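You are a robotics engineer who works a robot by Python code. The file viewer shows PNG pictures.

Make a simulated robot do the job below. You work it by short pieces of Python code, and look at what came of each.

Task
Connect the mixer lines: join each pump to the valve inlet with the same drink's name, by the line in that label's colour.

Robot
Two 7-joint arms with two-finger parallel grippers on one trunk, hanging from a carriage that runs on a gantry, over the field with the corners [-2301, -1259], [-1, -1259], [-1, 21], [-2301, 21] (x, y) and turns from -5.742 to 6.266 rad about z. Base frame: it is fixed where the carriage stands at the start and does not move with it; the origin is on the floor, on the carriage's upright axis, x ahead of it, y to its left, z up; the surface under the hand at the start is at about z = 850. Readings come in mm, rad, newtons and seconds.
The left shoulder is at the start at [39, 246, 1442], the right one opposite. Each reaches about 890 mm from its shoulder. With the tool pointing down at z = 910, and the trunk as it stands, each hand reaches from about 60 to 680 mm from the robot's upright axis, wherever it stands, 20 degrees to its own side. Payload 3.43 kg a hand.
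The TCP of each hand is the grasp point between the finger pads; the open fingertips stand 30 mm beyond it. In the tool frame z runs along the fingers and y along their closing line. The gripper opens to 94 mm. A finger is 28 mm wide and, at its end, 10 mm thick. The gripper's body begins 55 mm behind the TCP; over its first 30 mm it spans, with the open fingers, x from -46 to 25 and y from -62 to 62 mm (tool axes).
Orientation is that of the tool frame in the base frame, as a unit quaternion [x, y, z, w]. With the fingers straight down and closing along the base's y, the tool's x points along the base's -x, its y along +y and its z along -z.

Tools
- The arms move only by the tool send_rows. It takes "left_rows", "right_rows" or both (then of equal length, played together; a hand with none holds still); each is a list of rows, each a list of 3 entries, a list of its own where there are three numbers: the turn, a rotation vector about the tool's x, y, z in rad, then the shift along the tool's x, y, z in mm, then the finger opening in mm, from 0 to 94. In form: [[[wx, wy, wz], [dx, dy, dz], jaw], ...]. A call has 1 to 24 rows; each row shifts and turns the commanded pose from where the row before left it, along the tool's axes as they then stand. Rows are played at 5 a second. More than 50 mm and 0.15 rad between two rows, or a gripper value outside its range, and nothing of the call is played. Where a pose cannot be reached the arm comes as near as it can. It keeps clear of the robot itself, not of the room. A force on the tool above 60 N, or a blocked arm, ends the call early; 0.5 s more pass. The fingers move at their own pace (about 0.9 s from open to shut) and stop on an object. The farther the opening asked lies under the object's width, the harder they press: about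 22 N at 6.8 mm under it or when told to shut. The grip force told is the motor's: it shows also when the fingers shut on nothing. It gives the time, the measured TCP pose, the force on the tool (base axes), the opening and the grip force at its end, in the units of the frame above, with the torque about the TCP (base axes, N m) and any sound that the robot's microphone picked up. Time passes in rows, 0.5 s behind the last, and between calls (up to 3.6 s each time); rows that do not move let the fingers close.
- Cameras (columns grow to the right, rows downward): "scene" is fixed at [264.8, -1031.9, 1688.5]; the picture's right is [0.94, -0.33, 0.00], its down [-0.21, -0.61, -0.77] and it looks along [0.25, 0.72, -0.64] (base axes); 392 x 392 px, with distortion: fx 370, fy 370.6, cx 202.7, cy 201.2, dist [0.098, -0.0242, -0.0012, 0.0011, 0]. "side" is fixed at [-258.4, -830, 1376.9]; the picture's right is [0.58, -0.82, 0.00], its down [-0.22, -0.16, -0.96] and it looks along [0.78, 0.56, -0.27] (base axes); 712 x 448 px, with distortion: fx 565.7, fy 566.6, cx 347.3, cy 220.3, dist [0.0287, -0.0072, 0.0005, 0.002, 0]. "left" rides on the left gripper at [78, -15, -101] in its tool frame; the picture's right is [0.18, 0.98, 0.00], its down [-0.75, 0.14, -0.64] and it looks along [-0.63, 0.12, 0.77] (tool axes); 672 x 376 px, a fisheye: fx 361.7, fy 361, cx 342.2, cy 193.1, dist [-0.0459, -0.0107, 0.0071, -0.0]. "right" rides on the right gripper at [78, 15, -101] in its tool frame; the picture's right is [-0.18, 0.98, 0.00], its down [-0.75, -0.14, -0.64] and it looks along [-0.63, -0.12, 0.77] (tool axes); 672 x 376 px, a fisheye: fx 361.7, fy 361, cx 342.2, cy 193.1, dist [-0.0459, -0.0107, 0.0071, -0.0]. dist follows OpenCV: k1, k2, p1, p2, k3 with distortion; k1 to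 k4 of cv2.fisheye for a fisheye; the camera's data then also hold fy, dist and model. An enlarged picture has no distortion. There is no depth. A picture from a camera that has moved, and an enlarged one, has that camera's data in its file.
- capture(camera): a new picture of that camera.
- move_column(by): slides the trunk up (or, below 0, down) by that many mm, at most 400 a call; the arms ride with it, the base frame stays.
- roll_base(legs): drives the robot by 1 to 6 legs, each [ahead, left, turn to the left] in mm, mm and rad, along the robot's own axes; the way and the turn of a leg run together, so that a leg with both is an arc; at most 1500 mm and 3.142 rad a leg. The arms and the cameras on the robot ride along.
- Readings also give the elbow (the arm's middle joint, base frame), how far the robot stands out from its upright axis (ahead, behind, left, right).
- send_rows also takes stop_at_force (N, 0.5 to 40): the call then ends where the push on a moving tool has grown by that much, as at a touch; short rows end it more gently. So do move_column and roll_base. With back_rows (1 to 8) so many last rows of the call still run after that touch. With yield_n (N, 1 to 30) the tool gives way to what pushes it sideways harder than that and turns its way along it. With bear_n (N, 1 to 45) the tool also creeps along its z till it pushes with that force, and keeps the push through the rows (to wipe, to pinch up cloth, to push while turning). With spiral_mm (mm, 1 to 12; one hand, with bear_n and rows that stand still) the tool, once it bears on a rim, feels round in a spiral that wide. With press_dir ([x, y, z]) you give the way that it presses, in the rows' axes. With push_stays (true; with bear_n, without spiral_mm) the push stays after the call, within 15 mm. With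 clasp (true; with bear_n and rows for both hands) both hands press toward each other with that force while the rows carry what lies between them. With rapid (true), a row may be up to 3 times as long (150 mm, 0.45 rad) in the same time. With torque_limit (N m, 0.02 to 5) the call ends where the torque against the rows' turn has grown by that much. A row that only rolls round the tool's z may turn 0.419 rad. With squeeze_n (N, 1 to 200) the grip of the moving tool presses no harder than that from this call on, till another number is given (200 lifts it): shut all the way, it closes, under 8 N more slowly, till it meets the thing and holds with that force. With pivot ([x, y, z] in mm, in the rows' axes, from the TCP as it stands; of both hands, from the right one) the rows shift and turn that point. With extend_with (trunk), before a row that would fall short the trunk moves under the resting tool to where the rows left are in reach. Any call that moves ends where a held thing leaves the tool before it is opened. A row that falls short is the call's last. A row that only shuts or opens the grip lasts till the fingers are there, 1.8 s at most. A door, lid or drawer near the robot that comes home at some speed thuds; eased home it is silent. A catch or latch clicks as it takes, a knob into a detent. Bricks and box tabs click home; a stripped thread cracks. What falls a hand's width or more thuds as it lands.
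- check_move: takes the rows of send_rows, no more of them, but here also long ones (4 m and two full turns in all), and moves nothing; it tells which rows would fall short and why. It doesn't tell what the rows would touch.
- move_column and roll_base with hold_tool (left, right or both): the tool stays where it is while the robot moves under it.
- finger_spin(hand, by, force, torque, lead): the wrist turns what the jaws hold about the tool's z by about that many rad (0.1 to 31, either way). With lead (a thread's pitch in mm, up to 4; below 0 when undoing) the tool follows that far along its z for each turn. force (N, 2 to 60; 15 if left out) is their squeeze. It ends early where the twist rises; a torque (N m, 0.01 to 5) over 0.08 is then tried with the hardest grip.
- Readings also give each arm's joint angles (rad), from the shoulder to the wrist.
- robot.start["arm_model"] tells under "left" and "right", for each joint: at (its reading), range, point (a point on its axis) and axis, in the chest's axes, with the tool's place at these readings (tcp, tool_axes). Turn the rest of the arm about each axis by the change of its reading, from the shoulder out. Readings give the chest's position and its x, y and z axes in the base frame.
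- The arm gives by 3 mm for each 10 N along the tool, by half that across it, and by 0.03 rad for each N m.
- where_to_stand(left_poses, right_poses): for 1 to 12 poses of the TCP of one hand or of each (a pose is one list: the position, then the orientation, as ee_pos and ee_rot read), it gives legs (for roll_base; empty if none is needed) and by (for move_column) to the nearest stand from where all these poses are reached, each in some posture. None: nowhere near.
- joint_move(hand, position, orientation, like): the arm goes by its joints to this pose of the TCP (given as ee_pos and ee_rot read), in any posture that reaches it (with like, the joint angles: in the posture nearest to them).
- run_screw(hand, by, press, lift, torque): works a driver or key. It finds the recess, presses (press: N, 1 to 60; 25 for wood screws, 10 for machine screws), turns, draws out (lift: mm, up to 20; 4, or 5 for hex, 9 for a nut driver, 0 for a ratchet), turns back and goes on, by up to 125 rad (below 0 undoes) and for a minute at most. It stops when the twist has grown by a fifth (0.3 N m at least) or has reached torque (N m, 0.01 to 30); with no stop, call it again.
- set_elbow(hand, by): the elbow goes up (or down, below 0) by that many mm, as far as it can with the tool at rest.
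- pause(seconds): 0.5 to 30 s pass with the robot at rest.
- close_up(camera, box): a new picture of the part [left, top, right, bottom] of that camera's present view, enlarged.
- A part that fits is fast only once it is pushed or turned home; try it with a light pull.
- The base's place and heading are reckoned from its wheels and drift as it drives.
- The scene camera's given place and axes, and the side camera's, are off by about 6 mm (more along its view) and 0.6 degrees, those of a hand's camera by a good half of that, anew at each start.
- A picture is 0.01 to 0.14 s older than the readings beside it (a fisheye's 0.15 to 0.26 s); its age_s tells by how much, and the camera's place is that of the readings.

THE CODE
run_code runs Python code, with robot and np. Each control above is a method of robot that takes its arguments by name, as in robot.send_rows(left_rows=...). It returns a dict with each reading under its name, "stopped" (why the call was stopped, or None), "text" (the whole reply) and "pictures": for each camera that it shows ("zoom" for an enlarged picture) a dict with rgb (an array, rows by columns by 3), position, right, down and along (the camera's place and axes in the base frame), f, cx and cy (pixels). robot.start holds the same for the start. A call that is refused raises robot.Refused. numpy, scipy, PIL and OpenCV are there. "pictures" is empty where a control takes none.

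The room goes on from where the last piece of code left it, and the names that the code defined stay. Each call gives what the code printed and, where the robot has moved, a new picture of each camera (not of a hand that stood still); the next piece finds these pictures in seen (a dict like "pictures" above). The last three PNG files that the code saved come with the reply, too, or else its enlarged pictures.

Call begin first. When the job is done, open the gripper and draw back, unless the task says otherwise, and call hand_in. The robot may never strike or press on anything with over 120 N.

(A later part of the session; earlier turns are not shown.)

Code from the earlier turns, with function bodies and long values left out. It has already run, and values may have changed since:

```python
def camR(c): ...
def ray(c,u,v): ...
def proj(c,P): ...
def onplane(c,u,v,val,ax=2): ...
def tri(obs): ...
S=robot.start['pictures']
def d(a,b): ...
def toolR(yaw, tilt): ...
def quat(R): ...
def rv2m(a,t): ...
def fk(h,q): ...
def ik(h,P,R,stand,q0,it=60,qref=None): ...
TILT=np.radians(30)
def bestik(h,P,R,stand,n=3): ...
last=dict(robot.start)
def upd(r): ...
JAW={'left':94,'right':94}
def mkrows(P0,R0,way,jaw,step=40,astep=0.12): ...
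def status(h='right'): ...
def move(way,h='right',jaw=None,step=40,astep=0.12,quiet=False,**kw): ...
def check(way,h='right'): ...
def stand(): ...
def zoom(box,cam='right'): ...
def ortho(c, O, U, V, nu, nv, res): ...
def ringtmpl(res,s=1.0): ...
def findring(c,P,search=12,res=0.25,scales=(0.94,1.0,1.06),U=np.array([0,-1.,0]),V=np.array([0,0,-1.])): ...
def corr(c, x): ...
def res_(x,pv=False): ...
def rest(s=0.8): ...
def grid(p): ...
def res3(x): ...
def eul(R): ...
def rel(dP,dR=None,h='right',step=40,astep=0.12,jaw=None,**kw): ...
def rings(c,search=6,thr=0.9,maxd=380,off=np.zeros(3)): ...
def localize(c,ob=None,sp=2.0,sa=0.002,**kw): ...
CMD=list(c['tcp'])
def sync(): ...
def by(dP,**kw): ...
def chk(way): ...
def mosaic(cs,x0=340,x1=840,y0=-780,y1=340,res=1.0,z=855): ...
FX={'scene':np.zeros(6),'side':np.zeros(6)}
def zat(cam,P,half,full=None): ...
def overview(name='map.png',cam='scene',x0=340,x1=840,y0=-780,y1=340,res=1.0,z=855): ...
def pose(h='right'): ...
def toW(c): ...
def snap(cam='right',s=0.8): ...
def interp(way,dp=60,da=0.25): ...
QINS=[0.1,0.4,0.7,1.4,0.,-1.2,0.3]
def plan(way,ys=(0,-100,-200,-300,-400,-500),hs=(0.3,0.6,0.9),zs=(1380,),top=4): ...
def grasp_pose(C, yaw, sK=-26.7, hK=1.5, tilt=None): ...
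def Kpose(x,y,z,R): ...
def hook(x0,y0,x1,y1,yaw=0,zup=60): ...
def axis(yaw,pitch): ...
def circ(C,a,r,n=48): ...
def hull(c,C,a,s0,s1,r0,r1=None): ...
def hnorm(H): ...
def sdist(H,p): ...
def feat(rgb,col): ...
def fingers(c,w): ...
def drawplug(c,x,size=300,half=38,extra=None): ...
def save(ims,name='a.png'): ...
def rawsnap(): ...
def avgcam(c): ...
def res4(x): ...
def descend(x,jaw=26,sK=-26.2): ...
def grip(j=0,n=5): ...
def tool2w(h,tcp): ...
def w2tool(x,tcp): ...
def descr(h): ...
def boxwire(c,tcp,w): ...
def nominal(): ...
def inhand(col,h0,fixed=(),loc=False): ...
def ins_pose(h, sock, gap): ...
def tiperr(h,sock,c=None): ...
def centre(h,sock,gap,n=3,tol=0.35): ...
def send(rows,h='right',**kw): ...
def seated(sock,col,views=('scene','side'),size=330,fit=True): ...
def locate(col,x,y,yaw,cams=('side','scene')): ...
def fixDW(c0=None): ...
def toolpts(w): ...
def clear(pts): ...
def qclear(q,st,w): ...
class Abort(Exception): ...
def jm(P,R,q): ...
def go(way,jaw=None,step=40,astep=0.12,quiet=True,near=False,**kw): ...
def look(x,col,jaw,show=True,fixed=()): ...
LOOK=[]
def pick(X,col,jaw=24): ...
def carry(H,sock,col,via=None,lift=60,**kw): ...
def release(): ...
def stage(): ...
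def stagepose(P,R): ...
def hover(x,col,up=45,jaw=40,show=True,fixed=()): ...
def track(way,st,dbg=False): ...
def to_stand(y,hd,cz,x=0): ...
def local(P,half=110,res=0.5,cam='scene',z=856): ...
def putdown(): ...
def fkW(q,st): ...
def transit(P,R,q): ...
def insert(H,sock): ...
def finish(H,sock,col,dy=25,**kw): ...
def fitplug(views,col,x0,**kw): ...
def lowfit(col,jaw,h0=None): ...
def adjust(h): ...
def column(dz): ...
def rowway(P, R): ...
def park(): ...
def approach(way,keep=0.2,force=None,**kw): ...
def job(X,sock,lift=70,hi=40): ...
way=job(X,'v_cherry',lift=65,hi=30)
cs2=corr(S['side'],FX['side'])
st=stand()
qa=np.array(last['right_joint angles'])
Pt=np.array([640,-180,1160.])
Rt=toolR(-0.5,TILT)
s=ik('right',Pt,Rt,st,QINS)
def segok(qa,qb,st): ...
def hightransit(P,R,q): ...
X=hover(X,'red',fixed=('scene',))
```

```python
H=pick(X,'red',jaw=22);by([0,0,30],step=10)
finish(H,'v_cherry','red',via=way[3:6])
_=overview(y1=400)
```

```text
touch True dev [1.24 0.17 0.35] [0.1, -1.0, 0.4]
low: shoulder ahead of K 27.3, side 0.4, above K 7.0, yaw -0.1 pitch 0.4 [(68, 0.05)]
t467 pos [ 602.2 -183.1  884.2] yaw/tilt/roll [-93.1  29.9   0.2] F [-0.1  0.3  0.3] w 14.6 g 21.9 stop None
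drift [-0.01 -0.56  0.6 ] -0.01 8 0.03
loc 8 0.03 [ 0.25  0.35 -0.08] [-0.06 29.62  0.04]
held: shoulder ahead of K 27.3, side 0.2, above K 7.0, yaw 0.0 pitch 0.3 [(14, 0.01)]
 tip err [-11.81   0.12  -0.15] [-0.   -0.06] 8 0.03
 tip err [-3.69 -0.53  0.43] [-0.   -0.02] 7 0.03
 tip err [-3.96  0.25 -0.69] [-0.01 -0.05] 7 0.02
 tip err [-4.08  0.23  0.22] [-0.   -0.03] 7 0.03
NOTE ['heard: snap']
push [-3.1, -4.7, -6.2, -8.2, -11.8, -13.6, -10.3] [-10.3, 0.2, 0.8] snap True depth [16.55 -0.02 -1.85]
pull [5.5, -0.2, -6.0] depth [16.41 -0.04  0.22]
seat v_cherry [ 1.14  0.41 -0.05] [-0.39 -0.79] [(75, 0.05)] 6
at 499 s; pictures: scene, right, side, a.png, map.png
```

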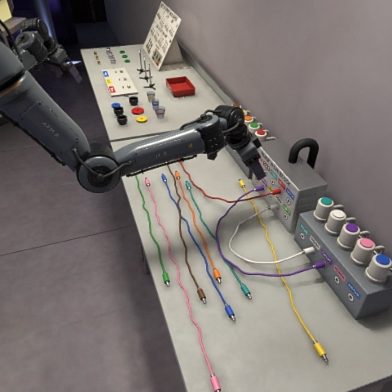

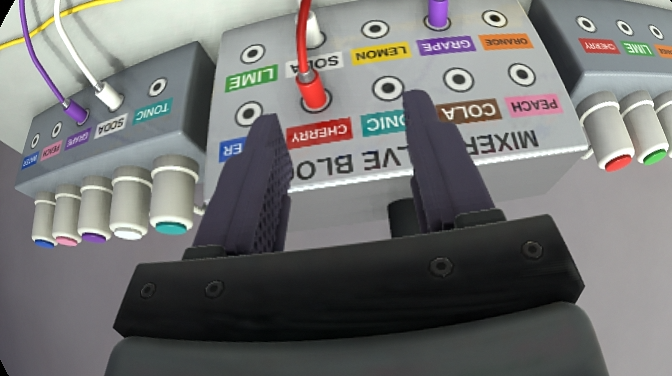

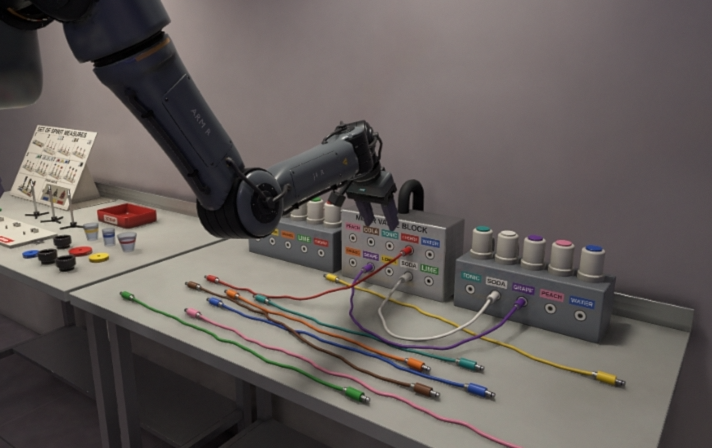

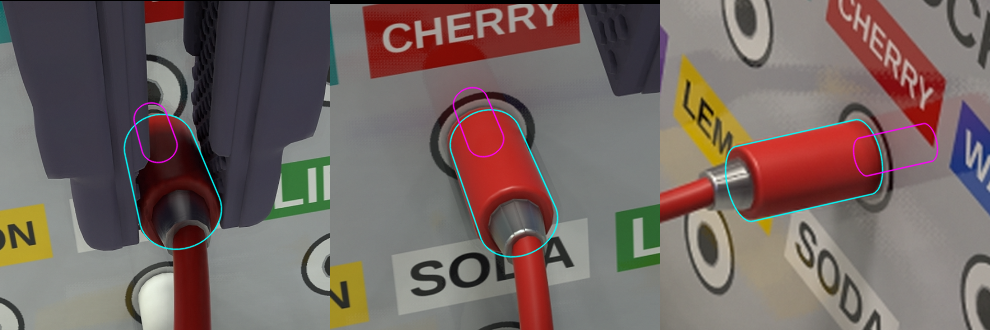

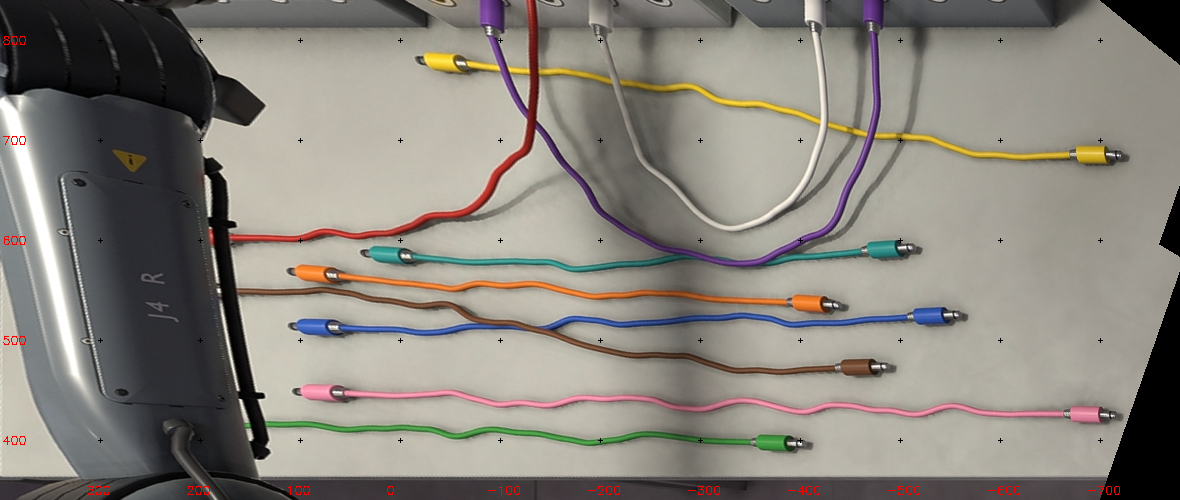

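```python
p=onplane(cs2,212,278,858);print(p)
X,im=locate('red',p[0],p[1],88,cams=('side',))
way=job(X,'p_cherry',lift=90,hi=100);approach(way,zs=(1380,1470),hs=(0.6,0.9),ys=(0,-150));X=hover(X,'red',show=False)
H=pick(X,'red');by([0,0,30],step=10)
finish(H,'p_cherry','red',via=way[3:6])
park();_=overview(y1=400)
```

```text
[606.91 192.9  858.  ]
located red [603.51 187.16 857.6 ] [87.09 -0.93] [(76, 0.02)]
now -1.00 [((-150, 0.9, 1470), 0.54), ((0, 0.9, 1470), 0.47), ((-150, 0.6, 1380), 0.39), ((0, 0.6, 1470), 0.35)]
stand [-1.4, -143.6, 0.903] [-1.3, -148.8, 1471.2] tcp [ 634.31   25.52 1084.17]
margin 0.54 legs rows [ 0.54 -0.08  0.56  1.29 -1.06 -1.41 -0.07] every row is in reach
plug [601.93 184.63 858.38] [88.79 -0.85] [(75, 0.02)] moved [-1.58 -2.53  0.78]
touch True dev [ 0.64 -0.67 -0.29] [-0.7, -0.5, 0.1]
low: shoulder ahead of K 27.7, side 0.2, above K 7.4, yaw 0.0 pitch -0.2 [(73, 0.02)]
t516 pos [600.8 169.  884.2] yaw/tilt/roll [88.5 29.8  0.2] F [-0.6  0.1 -0.1] w 14.5 g 21.3 stop None
drift [-0.4   1.53 -0.12] 0.18 7 0.02
loc 5 0.02 [-0.09  0.9  -0.28] [-0.16 30.13  0.14]
held: shoulder ahead of K 27.8, side 0.5, above K 7.5, yaw 0.5 pitch 0.6 [(17, 0.01)]
 tip err [-12.03   1.5    0.13] [0.44 0.75] 6 0.02
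 tip err [-3.99 -0.16 -0.01] [ 0.03 -0.  ] 6 0.01
NOTE ['heard: snap']
push [-4.2, -4.8, -8.2, -8.9, -9.0, -9.3] [-9.3, 0.6, -0.5] snap True depth [14.83  0.2  -0.09]
pull [4.9, 1.4, -5.2] depth [14.95  0.25  0.11]
seat p_cherry [0.09 0.19 0.05] [-0.08 -0.89] [(75, 0.06)] 8
at 549 s; pictures: scene, right, left, side, a.png, map.png
```

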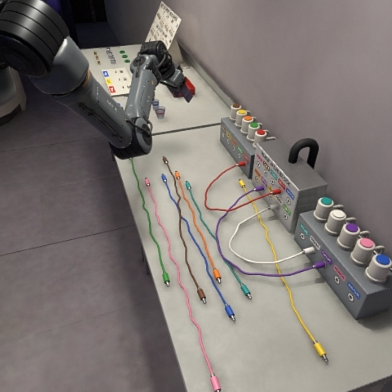

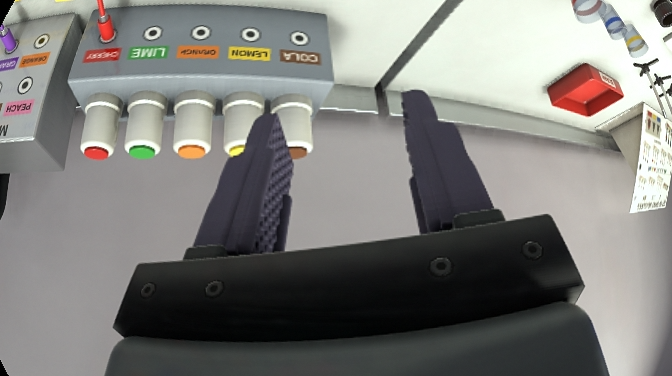

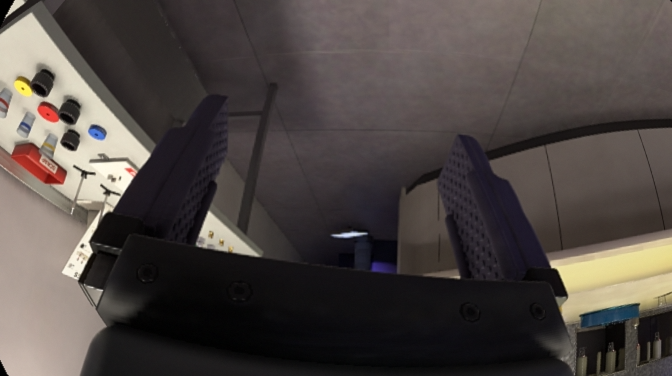

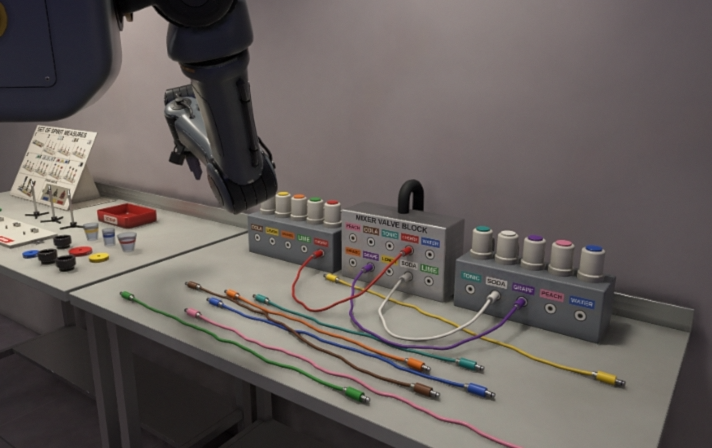

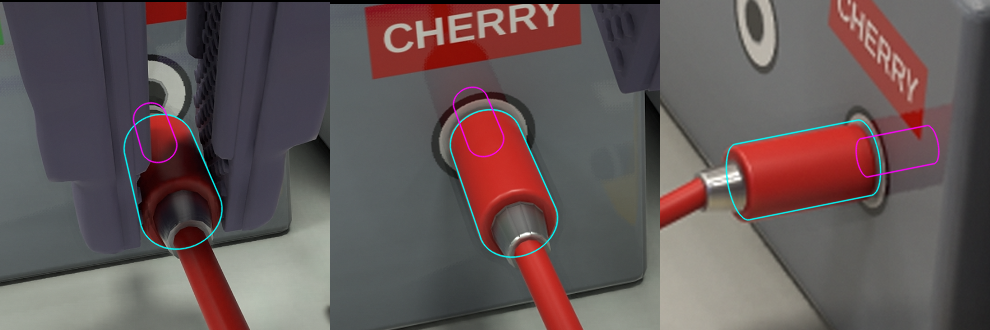

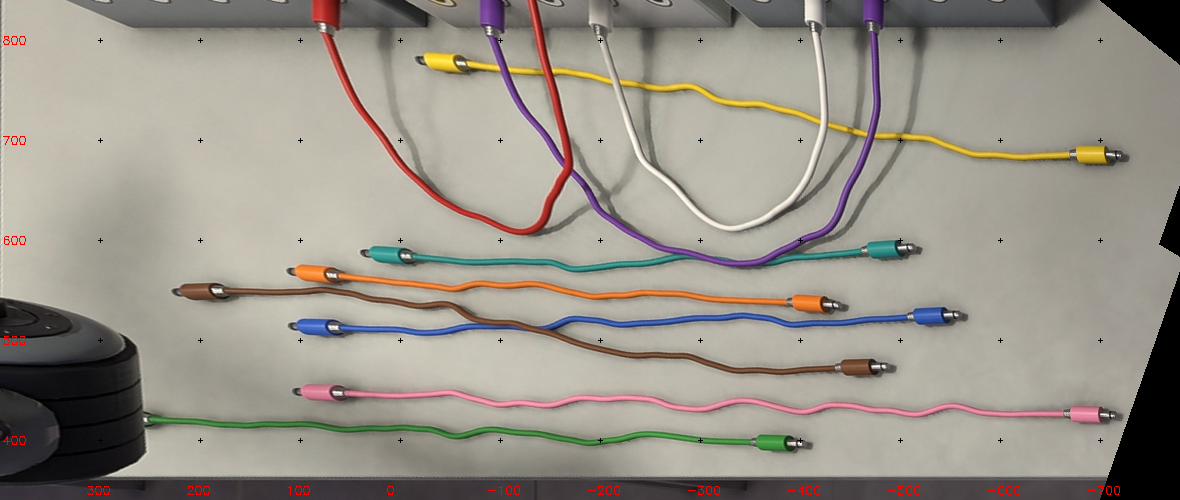

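```python
X,im=locate('yellow',685,-693,-90)
P,R=grasp_pose(X[:3],X[3]);yw=X[3]
way=[(P+[0,0,80],R),(P+[0,0,45],R),(P,R),(P+[0,0,30],R),(np.array([735,-790,950.]),R),(np.array([735,-880,1130.]),toolR(yw,np.radians(55)))]
approach(way,ys=(-250,-350,-450),hs=(0.3,0.6,0.9),zs=(1400,),keep=0.3);X=hover(X,'yellow',show=False)
H=pick(X,'yellow');by([0,0,30],step=10)
go(way[4:5],step=10,stop_at_force=3,quiet=False)
save(LOOK)
```

```text
located yellow [ 684.11 -694.15  858.21] [-91.36   0.79] [(80, 0.07), (80, 0.02)]
now -1.00 [((-250, 0.9, 1400), 0.41), ((-450, 0.9, 1400), 0.41), ((-350, 0.6, 1400), 0.4), ((-250, 0.6, 1400), 0.38)]
stand [-4.1, -253.9, 0.9] [-3.1, -254.2, 1399.6] tcp [ 620.4    90.37 1059.76]
margin 0.41 legs rows [-0.28  0.3   1.15  1.81  0.74 -1.6   0.06] every row is in reach
plug [ 685.98 -693.13  860.69] [-90.63  -1.94] [(75, 0.02)] moved [1.87 1.02 2.48]
touch True dev [0.53 1.01 0.34] [0.1, -0.4, -0.4]
low: shoulder ahead of K 29.0, side -1.0, above K 8.0, yaw -0.1 pitch -0.6 [(73, 0.05)]
low: shoulder ahead of K 27.5, side -0.6, above K 8.0, yaw -0.0 pitch -0.6 [(73, 0.05)]
t569 pos [ 686.9 -677.9  884. ] yaw/tilt/roll [-90.4  29.8  -0. ] F [ 0.1 -0.9  0.7] w 14.4 g 21.8 stop None
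t575 pos [ 735.5 -788.5  949.5] yaw/tilt/roll [-91.   29.9  -0.1] F [-0.2  0.4 -0.3] w 14.3 g 21.8 stop None
at 575 s; pictures: scene, right, left, side, a.png
```

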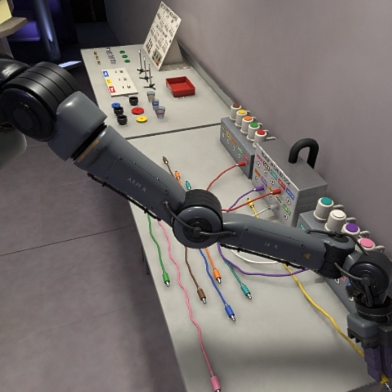

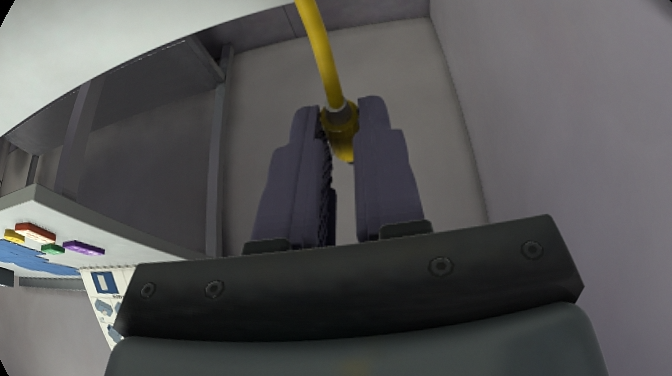

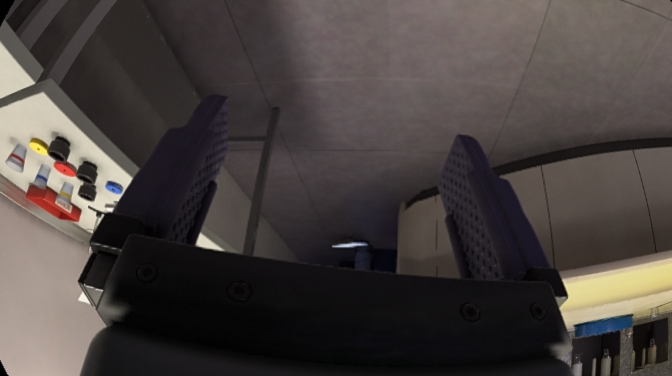

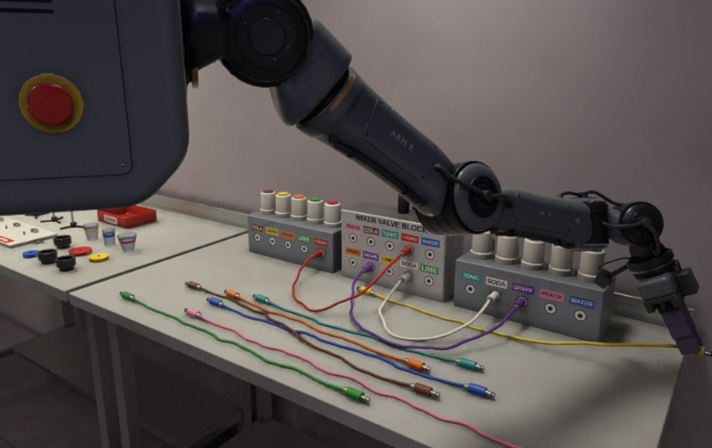

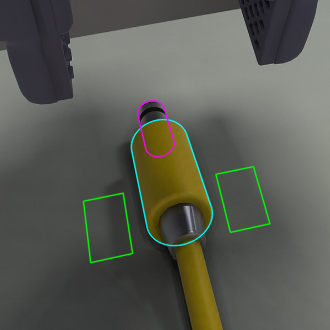

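```python
c=snap()
for p in [(35,188),(215,262),(5,215)]: print(onplane(c,*p,850))
for p in [(228,52),(216,250),(430,20)]: print('floor',onplane(c,*p,0))
w=[(np.array([735,-800,1010.]),toolR(yw,np.radians(45)))];print(chk(w));go(w,step=10,stop_at_force=3)
def drive(dy,**kw):
    b=last['robot x, y, heading'];r=upd(robot.roll_base(legs=[[float(dy*np.sin(b[2])),float(dy*np.cos(b[2])),0]],**kw))
    if r['stopped']: raise Abort(r['stopped'])
    sync();print(last['robot x, y, heading'],CMD[0],last['right_contact_force'])
drive(-150,stop_at_force=3)
```

```text
[ 323.97 -898.45  850.  ]
[  321.38 -1420.92   850.  ]
[ 116.47 -945.19  850.  ]
floor [  215.32 -1599.78     0.  ]
floor [-1616.71 -4818.75     0.  ]
floor [ 1005.04 -1640.45     0.  ]
every row is in reach
[-0.2, -404.9, 0.9] [ 736.39 -950.9  1010.18] [-0.4, 0.6, -0.4]
at 584 s; pictures: scene, right, left, side
```

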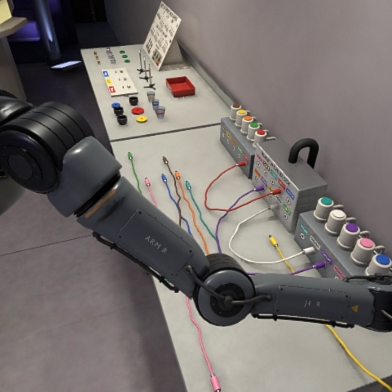

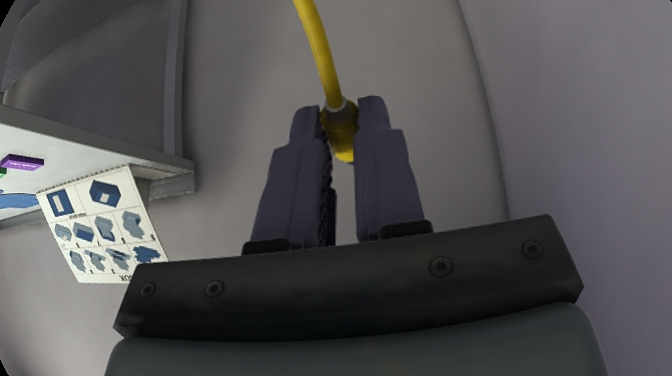

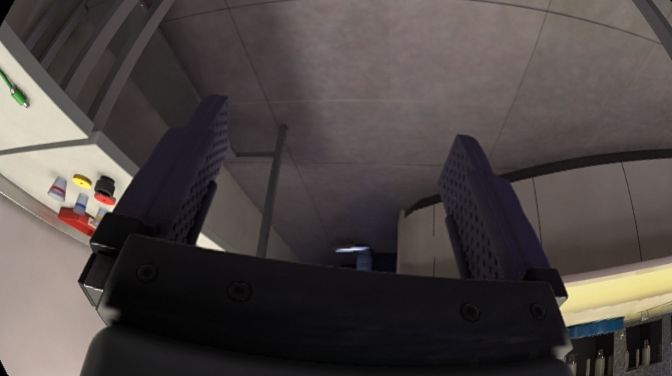

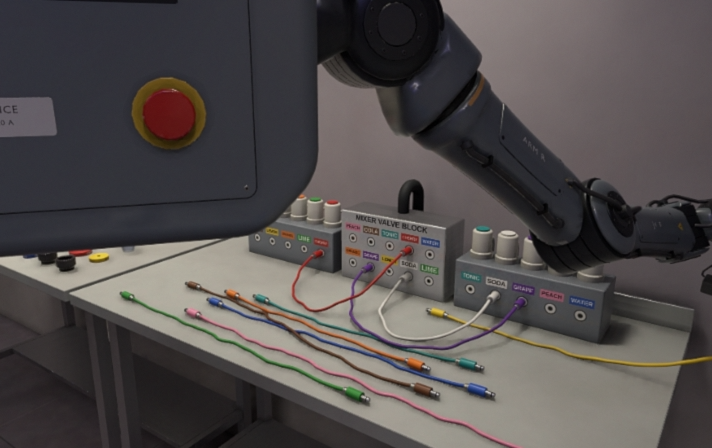

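```python
def colm(dz,**kw):
    r=upd(robot.move_column(by=float(dz),**kw))
    if r['stopped']: raise Abort(r['stopped'])
    sync();print(last['chest position'],CMD[0],last['right_contact_force'])
colm(50,stop_at_force=3);drive(-160,stop_at_force=3);colm(160,stop_at_force=3)
save([local([720,-560],150,0.6)])
```

```text
[-2.8, -405.4, 1449.7] [ 735.74 -951.18 1060.98] [0.0, -0.4, -0.6]
[-3.0, -563.5, 0.901] [  734.74 -1111.62  1060.82] [0.9, 0.5, 0.3]
[-3.3, -566.1, 1607.0] [  735.31 -1112.03  1220.16] [-0.3, 0.1, 0.6]
at 605 s; pictures: scene, right, left, side, a.png
```

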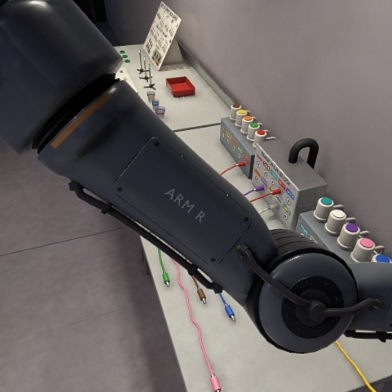

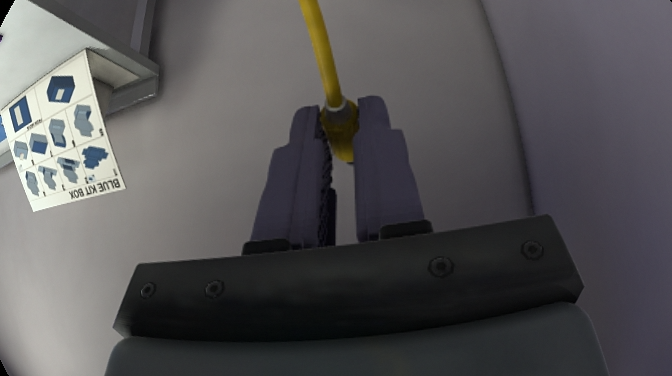

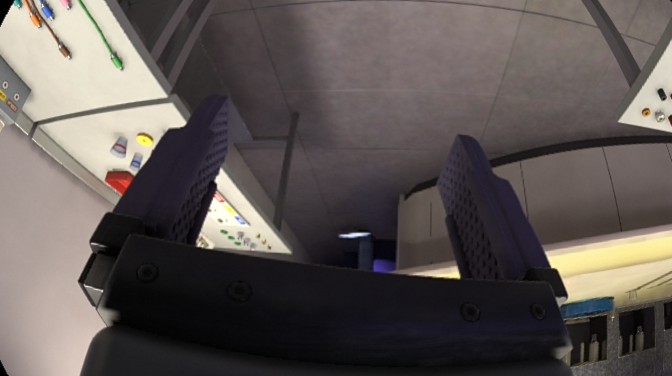

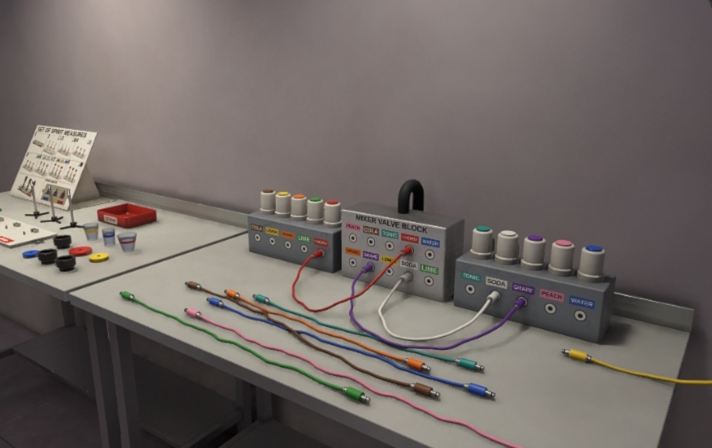

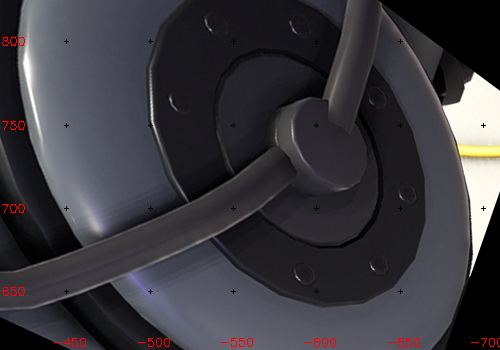

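```python
def up(P,yawd,tl):
    w=[(np.array(P,float),toolR(np.radians(yawd),np.radians(tl)))];t=chk(w)
    if 'every row' not in t: raise Abort(t)
    go(w,step=14,astep=0.05,quiet=False);print(last['right_elbow'])
up([730,-1070,1310],-90,60);drive(150);up([720,-900,1450],-80,75);drive(150);up([700,-720,1530],-60,85);up([680,-680,1630],-40,88)
rest(2)
```

```text
t607 pos [  729.7 -1071.5  1309.1] yaw/tilt/roll [-89.9  59.9  -0.2] F [-0.8 -0.4 -0.1] w 14.3 g 22.2 stop None
[413.4, -905.3, 1434.8]
[-1.0, -417.9, 0.896] [ 730.85 -917.97 1309.88] [-0.6, 0.0, 0.3]
t612 pos [ 719.5 -899.6 1452.2] yaw/tilt/roll [-80.   75.2   0.5] F [-0.3  0.5 -1. ] w 14.3 g 22.3 stop None
[347.2, -841.0, 1527.0]
[-3.1, -262.1, 0.899] [ 719.59 -752.72 1450.23] [0.3, 0.2, 0.3]
t618 pos [ 698.7 -719.5 1530.2] yaw/tilt/roll [-60.7  84.9   0.5] F [ 0.4 -0.2 -1.5] w 14.4 g 21.8 stop None
[313.8, -703.2, 1529.9]
Traceback (most recent call last):
  File "code61", line 5, in <module>
    up([730,-1070,1310],-90,60);drive(150);up([720,-900,1450],-80,75);drive(150);up([700,-720,1530],-60,85);up([680,-680,1630],-40,88)
                                                                                                            ~~^^^^^^^^^^^^^^^^^^^^^^^^
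  File "code61", line 3, in up
    if 'every row' not in t: raise Abort(t)
                             ^^^^^^^^^^^^^^
Abort: right hand would fall short: row 1 (row 1: joint 1, 5 at its end (1 is at the shoulder); short by 71.0 mm and 0.244 rad; another posture of the arm reaches the last pose; with extend_with the robot looks for a place from which the rows are in reach)
at 618 s; pictures: scene, right, left, side
```

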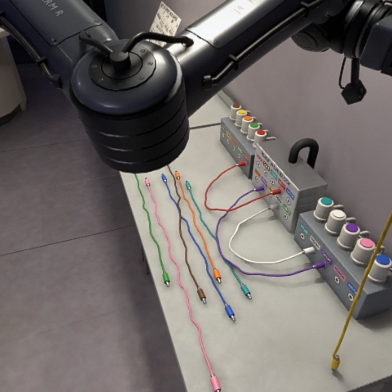

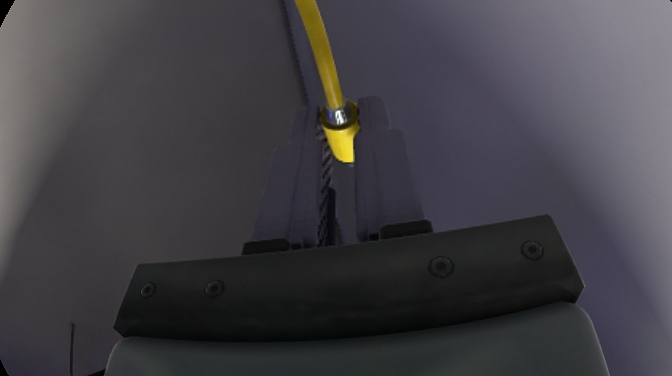

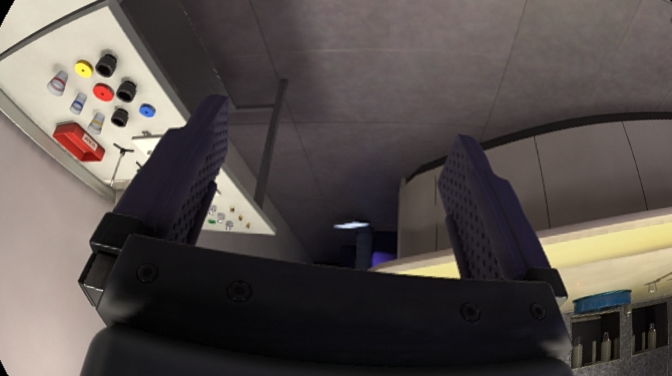

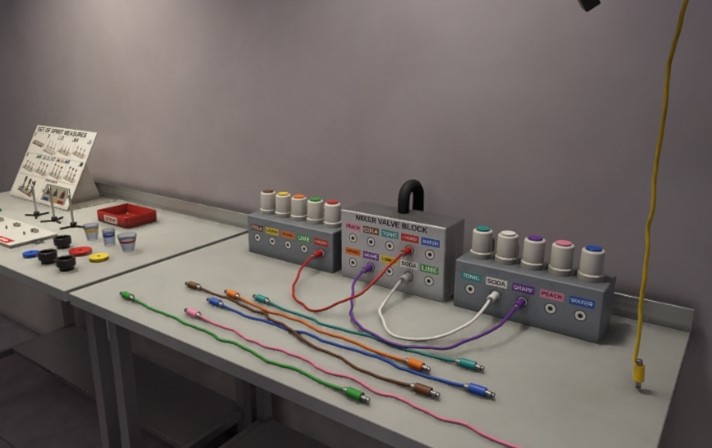

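```python
print(np.array(last['right_joint angles']))
r=upd(robot.set_elbow(hand='right',by=-220));print(r['stopped'],last['right_elbow'],np.array(last['right_joint angles']));sync();status()
T=lambda P,y,t:(np.array(P,float),toolR(np.radians(y),np.radians(t)))
print(chk([T([690,-690,1620],-50,88)]))
print(chk([T([690,-690,1620],-50,88),T([670,-400,1620],-10,88),T([670,-100,1620],20,88),T([690,60,1620],30,88)]))
```

```text
[-1.18  0.85  1.49  1.94 -1.14 -1.67  2.42]
None [330.2, -690.2, 1508.7] [-1.06  0.87  1.48  1.91 -1.39 -1.71  2.57]
t624 pos [ 698.7 -719.3 1529.9] yaw/tilt/roll [-60.2  85.    0.3] F [-0.4  0.3  0.7] w 14.3 g 21.6 stop None
every row is in reach
right hand would fall short: row 3 (row 3: joint 4, 5 at its end (1 is at the shoulder); short by 11.0 mm and 0.017 rad; another posture of the arm reaches the last pose; with extend_with the robot looks for a place from which the rows are in reach)
at 624 s; pictures: scene, side
```

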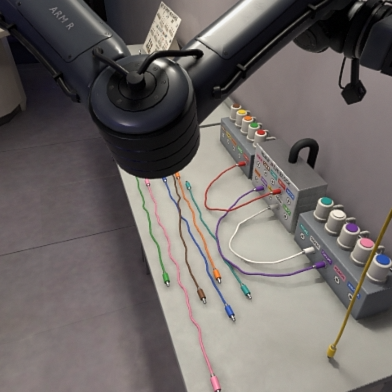

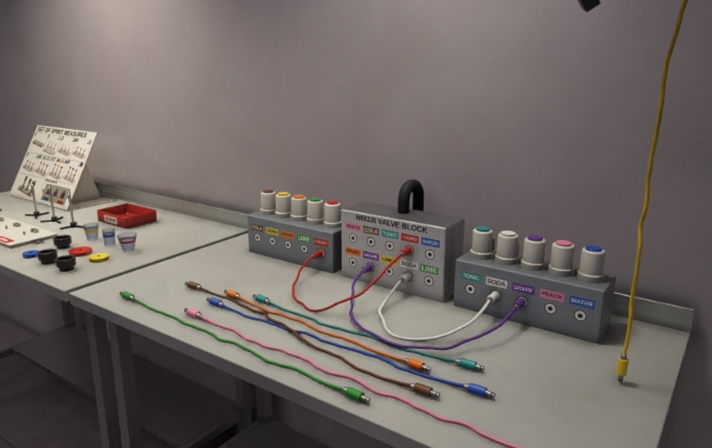

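```python
def drive(dy,dx=0,**kw):
    b=last['robot x, y, heading'];h=b[2];r=upd(robot.roll_base(legs=[[float(dx*np.cos(h)+dy*np.sin(h)),float(-dx*np.sin(h)+dy*np.cos(h)),0]],**kw))
    if r['stopped']: raise Abort(r['stopped'])
    sync();print(last['robot x, y, heading'],CMD[0],last['right_contact_force'])
up([690,-690,1625],-50,88)
drive(250,-130,stop_at_force=6)
w=[T([670,-400,1625],-25,88),T([680,-100,1625],10,88),T([690,150,1625],25,88),T([705,330,1610],35,88)]
print(chk(w))
```

```text
t626 pos [ 690.6 -689.  1625.2] yaw/tilt/roll [-40.7  88.2  -9. ] F [-0.4  0.4 -1.2] w 14.4 g 21.6 stop None
[314.7, -703.1, 1527.8]
[-131.0, -17.9, 0.903] [ 562.51 -441.79 1624.9 ] [-1.0, 0.5, 0.2]
right hand would fall short: row 1, 2, 3 (row 1: joint 1, 5 at its end (1 is at the shoulder); short by 111.0 mm and 0.419 rad; another posture of the arm reaches the last pose; with extend_with the robot looks for a place from which the rows are in reach)
at 633 s; pictures: scene, right, left, side
```

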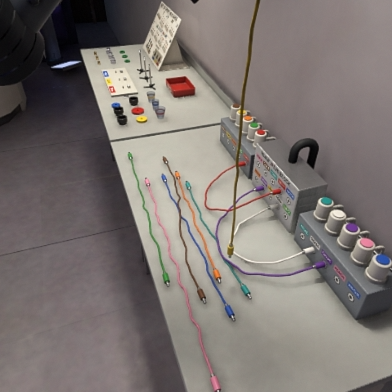

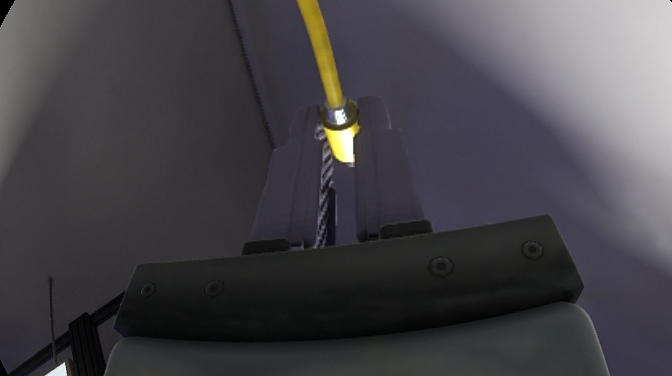

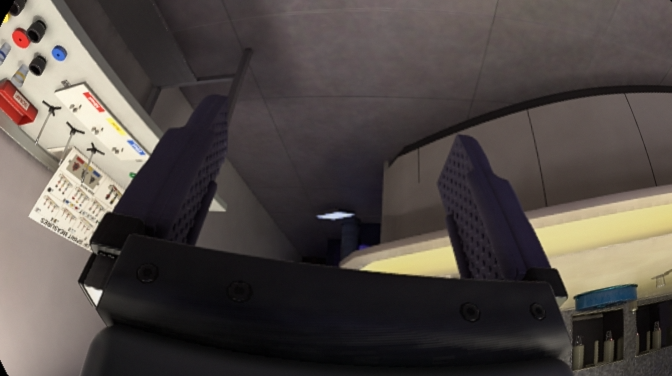

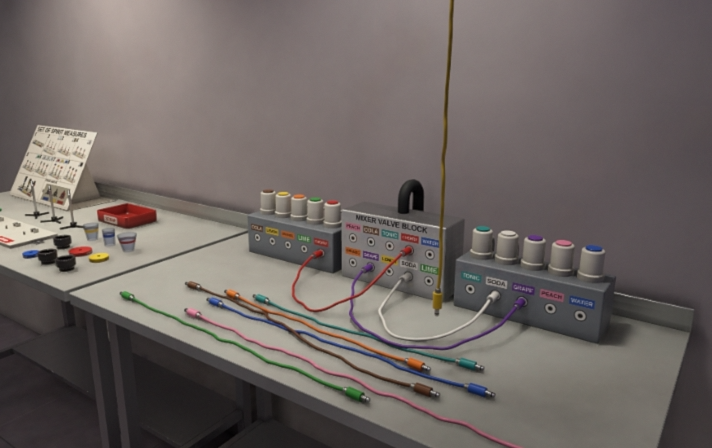

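```python
q0=np.array(last['right_joint angles']);print(q0,last['right_elbow'])
for y1,y2,y3,tl in [(-50,-30,0,88),(-60,-60,-30,88),(-50,-30,0,65),(-35,-10,20,65),(-70,-40,0,100),(-45,-45,-20,75)]:
    w=[T([640,-380,1625],y1,tl),T([670,-100,1625],y2,tl),T([690,150,1625],y3,tl),T([700,300,1610],y3+15,tl)]
    q=q0;out=[]
    for P,R in interp([(CMD[0],CMD[1])]+w,120,0.3):
        q,err,mg,pts=ik('right',P,R,stand(),q,25);out.append(round(mg,2) if err<2 else -1)
    print(y1,y2,y3,tl,[float(o) for o in out],q,chk(w)[:130])
```

```text
[-1.15  0.84  1.75  2.09 -1.27 -1.53  2.26] [185.3, -457.5, 1533.4]
-50 -30 0 88 [-1.0, 0.08, 0.26, 0.22, 0.22, 0.3, 0.42, 0.57, 0.7, 0.87] [ 1.46  0.87 -1.38  1.37  0.03 -1.14  1.43] every row is in reach
-60 -60 -30 88 [-1.0, 0.14, -1.0, -1.0, -1.0, -1.0, -1.0, -1.0, -1.0, -1.0] [-1.15  2.47  1.4   1.22  0.74 -1.74  0.99] right hand would fall short: row 2, 3, 4, 5, 6, 7 (row 2: joint 1, 6 at its end (1 is at the shoulder); short by 34.0 mm and 0.0 r
-50 -30 0 65 [-1.0, 0.33, 0.19, 0.13, 0.09, 0.08, 0.15, 0.25, 0.38, 0.51, 0.67] [ 1.15  0.57 -0.49  1.25 -0.15 -1.33  0.88] every row is in reach
-35 -10 20 65 [-1.0, 0.46, 0.34, 0.3, 0.28, 0.3, 0.36, 0.44, 0.55, 0.68, 0.83] [ 1.02  0.43 -0.01  1.31 -0.44 -1.18  0.59] every row is in reach
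-70 -40 0 100 [-1.0, 0.14, -1.0, -1.0, -1.0, 0.05, 0.17, 0.26, 0.09, 0.05, -1.0] [-1.15  2.41  0.84  1.35 -0.14 -1.17  2.18] right hand would fall short: row 1, 2 (row 1: joint 1, 6 at its end (1 is at the shoulder); short by 6.0 mm and 0.035 rad; another
-45 -45 -20 75 [-1.0, 0.38, 0.19, 0.05, -1.0, 0.0, 0.08, 0.2, 0.34, 0.52] [ 1.42  0.61 -1.11  1.1  -0.09 -1.49  1.36] right hand would fall short: row 3, 4 (row 3: joint 6 at its end (1 is at the shoulder); short by 35.0 mm and 0.017 rad; another p
at 633 s; pictures: scene, side
```

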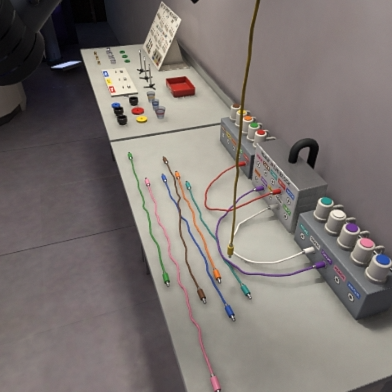

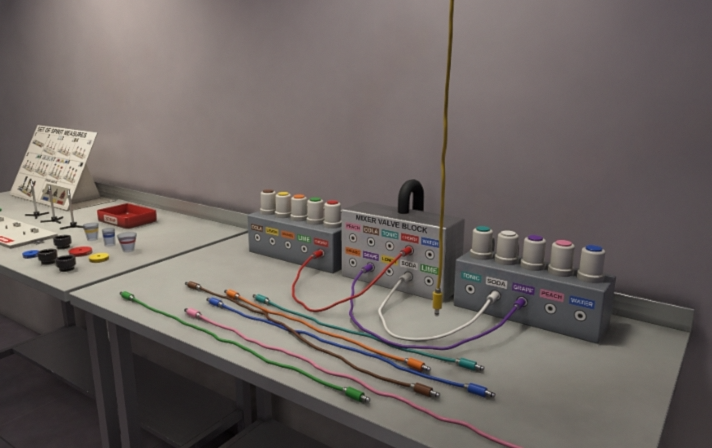

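```python
w=[T([640,-380,1635],-35,68),T([670,-100,1635],-10,68),T([690,150,1635],15,68),T([710,310,1610],25,68)]
print(chk(w));go(w,step=14,astep=0.05,quiet=False);rest(6);print(np.array(last['right_joint angles']),last['right_elbow'])
```

```text
every row is in reach
t647 pos [ 709.2  309.6 1610.7] yaw/tilt/roll [24.8 67.8  0.1] F [0.  0.4 0.1] w 14.3 g 21.4 stop None
[ 1.18  0.65 -0.51  1.24 -0.47 -1.11  1.12] [402.6, -51.9, 1527.8]
at 653 s; pictures: scene, right, side
```

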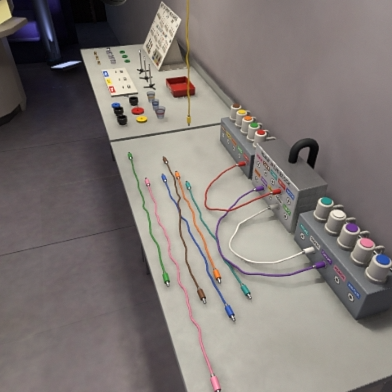

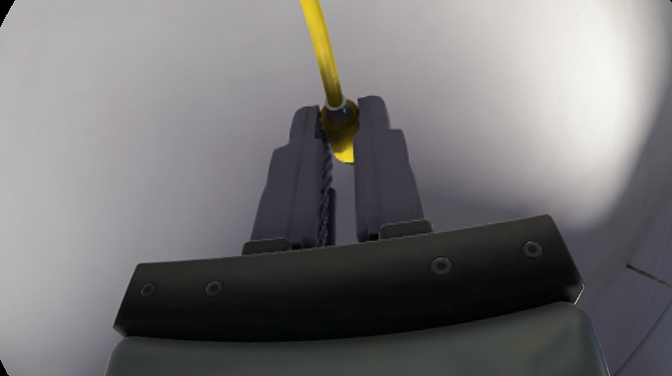

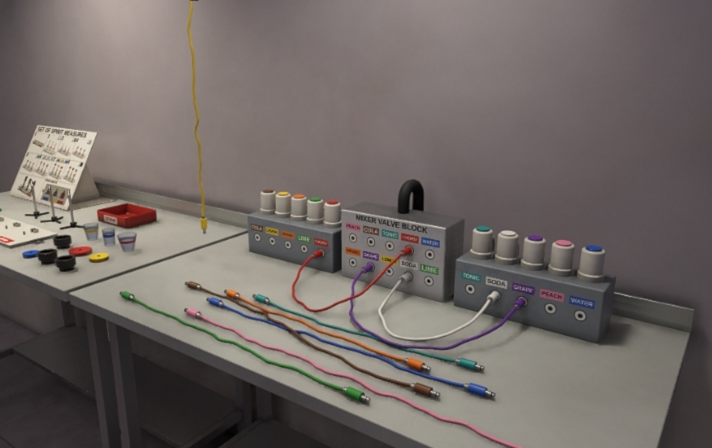

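```python
cs=corr(S['scene'],FX['scene']);print(tri([(cs,189,124),(cs2,204,233)]))
drive(0,126,hold_tool='right')
w=[T([725,335,1560],15,68)];print(chk(w));go(w,step=8,astep=0.04);rest(3)
w=[T([725,330,1535],15,68),T([725,260,1510],10,68)];print(chk(w));go(w,step=8,astep=0.04)
print(np.array(last['right_joint angles']))
```

```text
(array([688.16, 309.44, 933.57]), array([1.5, 1.5]))
[-1.1, -21.3, 0.898] [ 708.65  309.63 1609.52] [-0.5, 0.2, 0.2]
every row is in reach
every row is in reach
[ 0.92  0.79 -0.7   1.72 -0.3  -1.55  1.43]
at 667 s; pictures: scene, right, left, side
```

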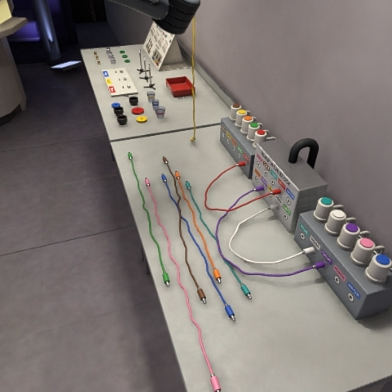

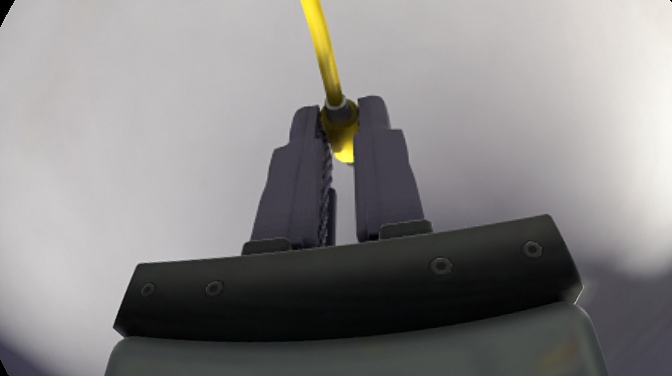

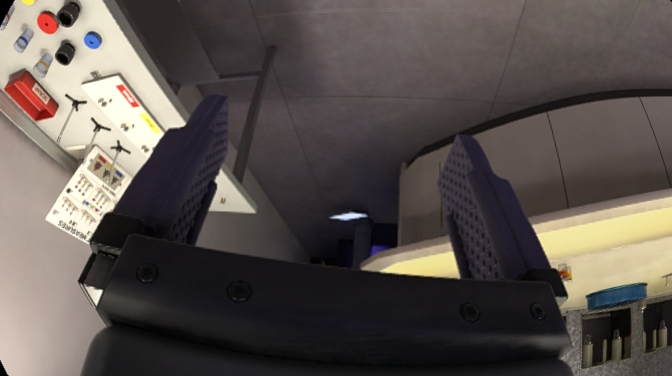

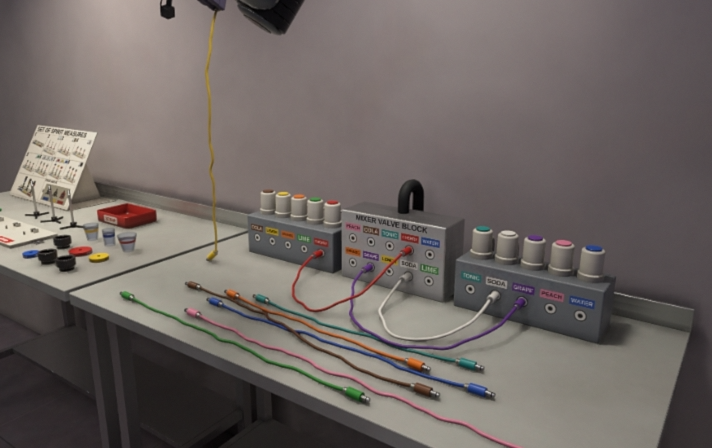

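```python
w=[T([730,160,1440],0,60),T([735,40,1330],-10,50),T([735,-80,1215],-15,42)];t=chk(w);print(t)
if 'every row' not in t: raise Abort('reach')
go(w,step=12,astep=0.05);print(np.array(last['right_joint angles']),last['right_elbow'])
colm(-130,hold_tool='right')
Pi,Ri=ins_pose(H,'v_lemon',12);print(Pi)
w=[T([735,-189,1100],-10,35),(Pi+[-15,0,70],Ri),(Pi+[-15,0,25],Ri),(Pi,Ri),(Pi+[30,0,0],Ri)];t=chk(w);print(t)
if 'every row' not in t: raise Abort('reach')
go(w[:2],step=12,astep=0.05,quiet=False)
```

```text
every row is in reach
[-0.26  0.66  0.32  1.81 -0.26 -1.34  1.37] [359.0, -302.1, 1348.2]
[-5.0, -18.0, 1479.6] [ 734.46  -78.7  1215.04] [-0.3, -0.5, -0.8]
[ 756.87 -188.28  920.05]
every row is in reach
t686 pos [ 742.3 -189.5  991. ] yaw/tilt/roll [-0.1 30.7 -0.2] F [ 0.6 -0.2  0.2] w 14.3 g 21.7 stop None
at 686 s; pictures: scene, right, left, side
```

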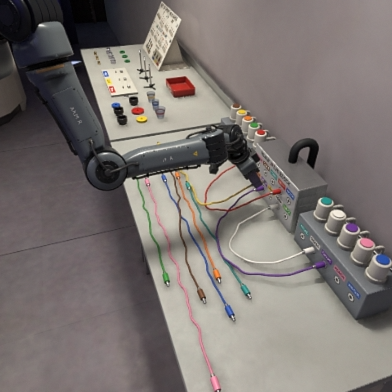

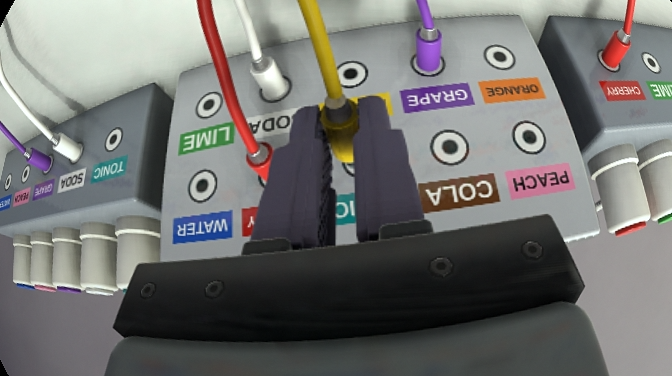

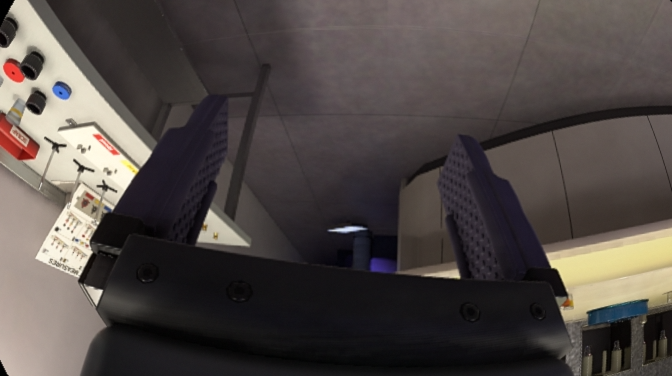

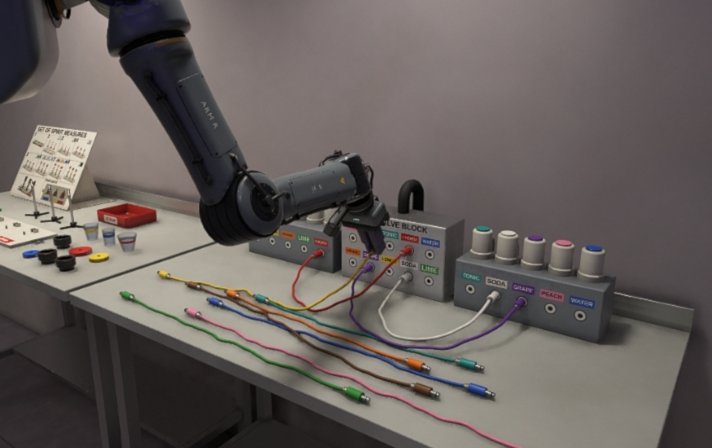

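```python
finish(H,'v_lemon','yellow',via=[w[2]],stop_at_force=4,dy=0)
park();_=overview(y1=400)
```

```text
few rings 2
loc 2 0.0 [-0.04 -1.84  1.15] [-0.13 30.75 -0.18]
held: shoulder ahead of K 27.7, side 0.4, above K 8.3, yaw 0.4 pitch 2.3 [(11, 0.06)]
Traceback (most recent call last):
  File "code68", line 1, in <module>
    finish(H,'v_lemon','yellow',via=[w[2]],stop_at_force=4,dy=0)
    ~~~~~~^^^^^^^^^^^^^^^^^^^^^^^^^^^^^^^^^^^^^^^^^^^^^^^^^^^^^^
  File "code47", line 26, in finish
    H=carry(H,sock,col,**kw);insert(H,sock);release();by([-25,dy,15],jaw=50)
  File "code39", line 9, in carry
    if dd>2.0: save(HELD);raise Abort('plug shifted %.1f'%dd)
                          ^^^^^^^^^^^^^^^^^^^^^^^^^^^^^^^^^^^
Abort: plug shifted 2.1
at 691 s; pictures: scene, right, side, a.png
```

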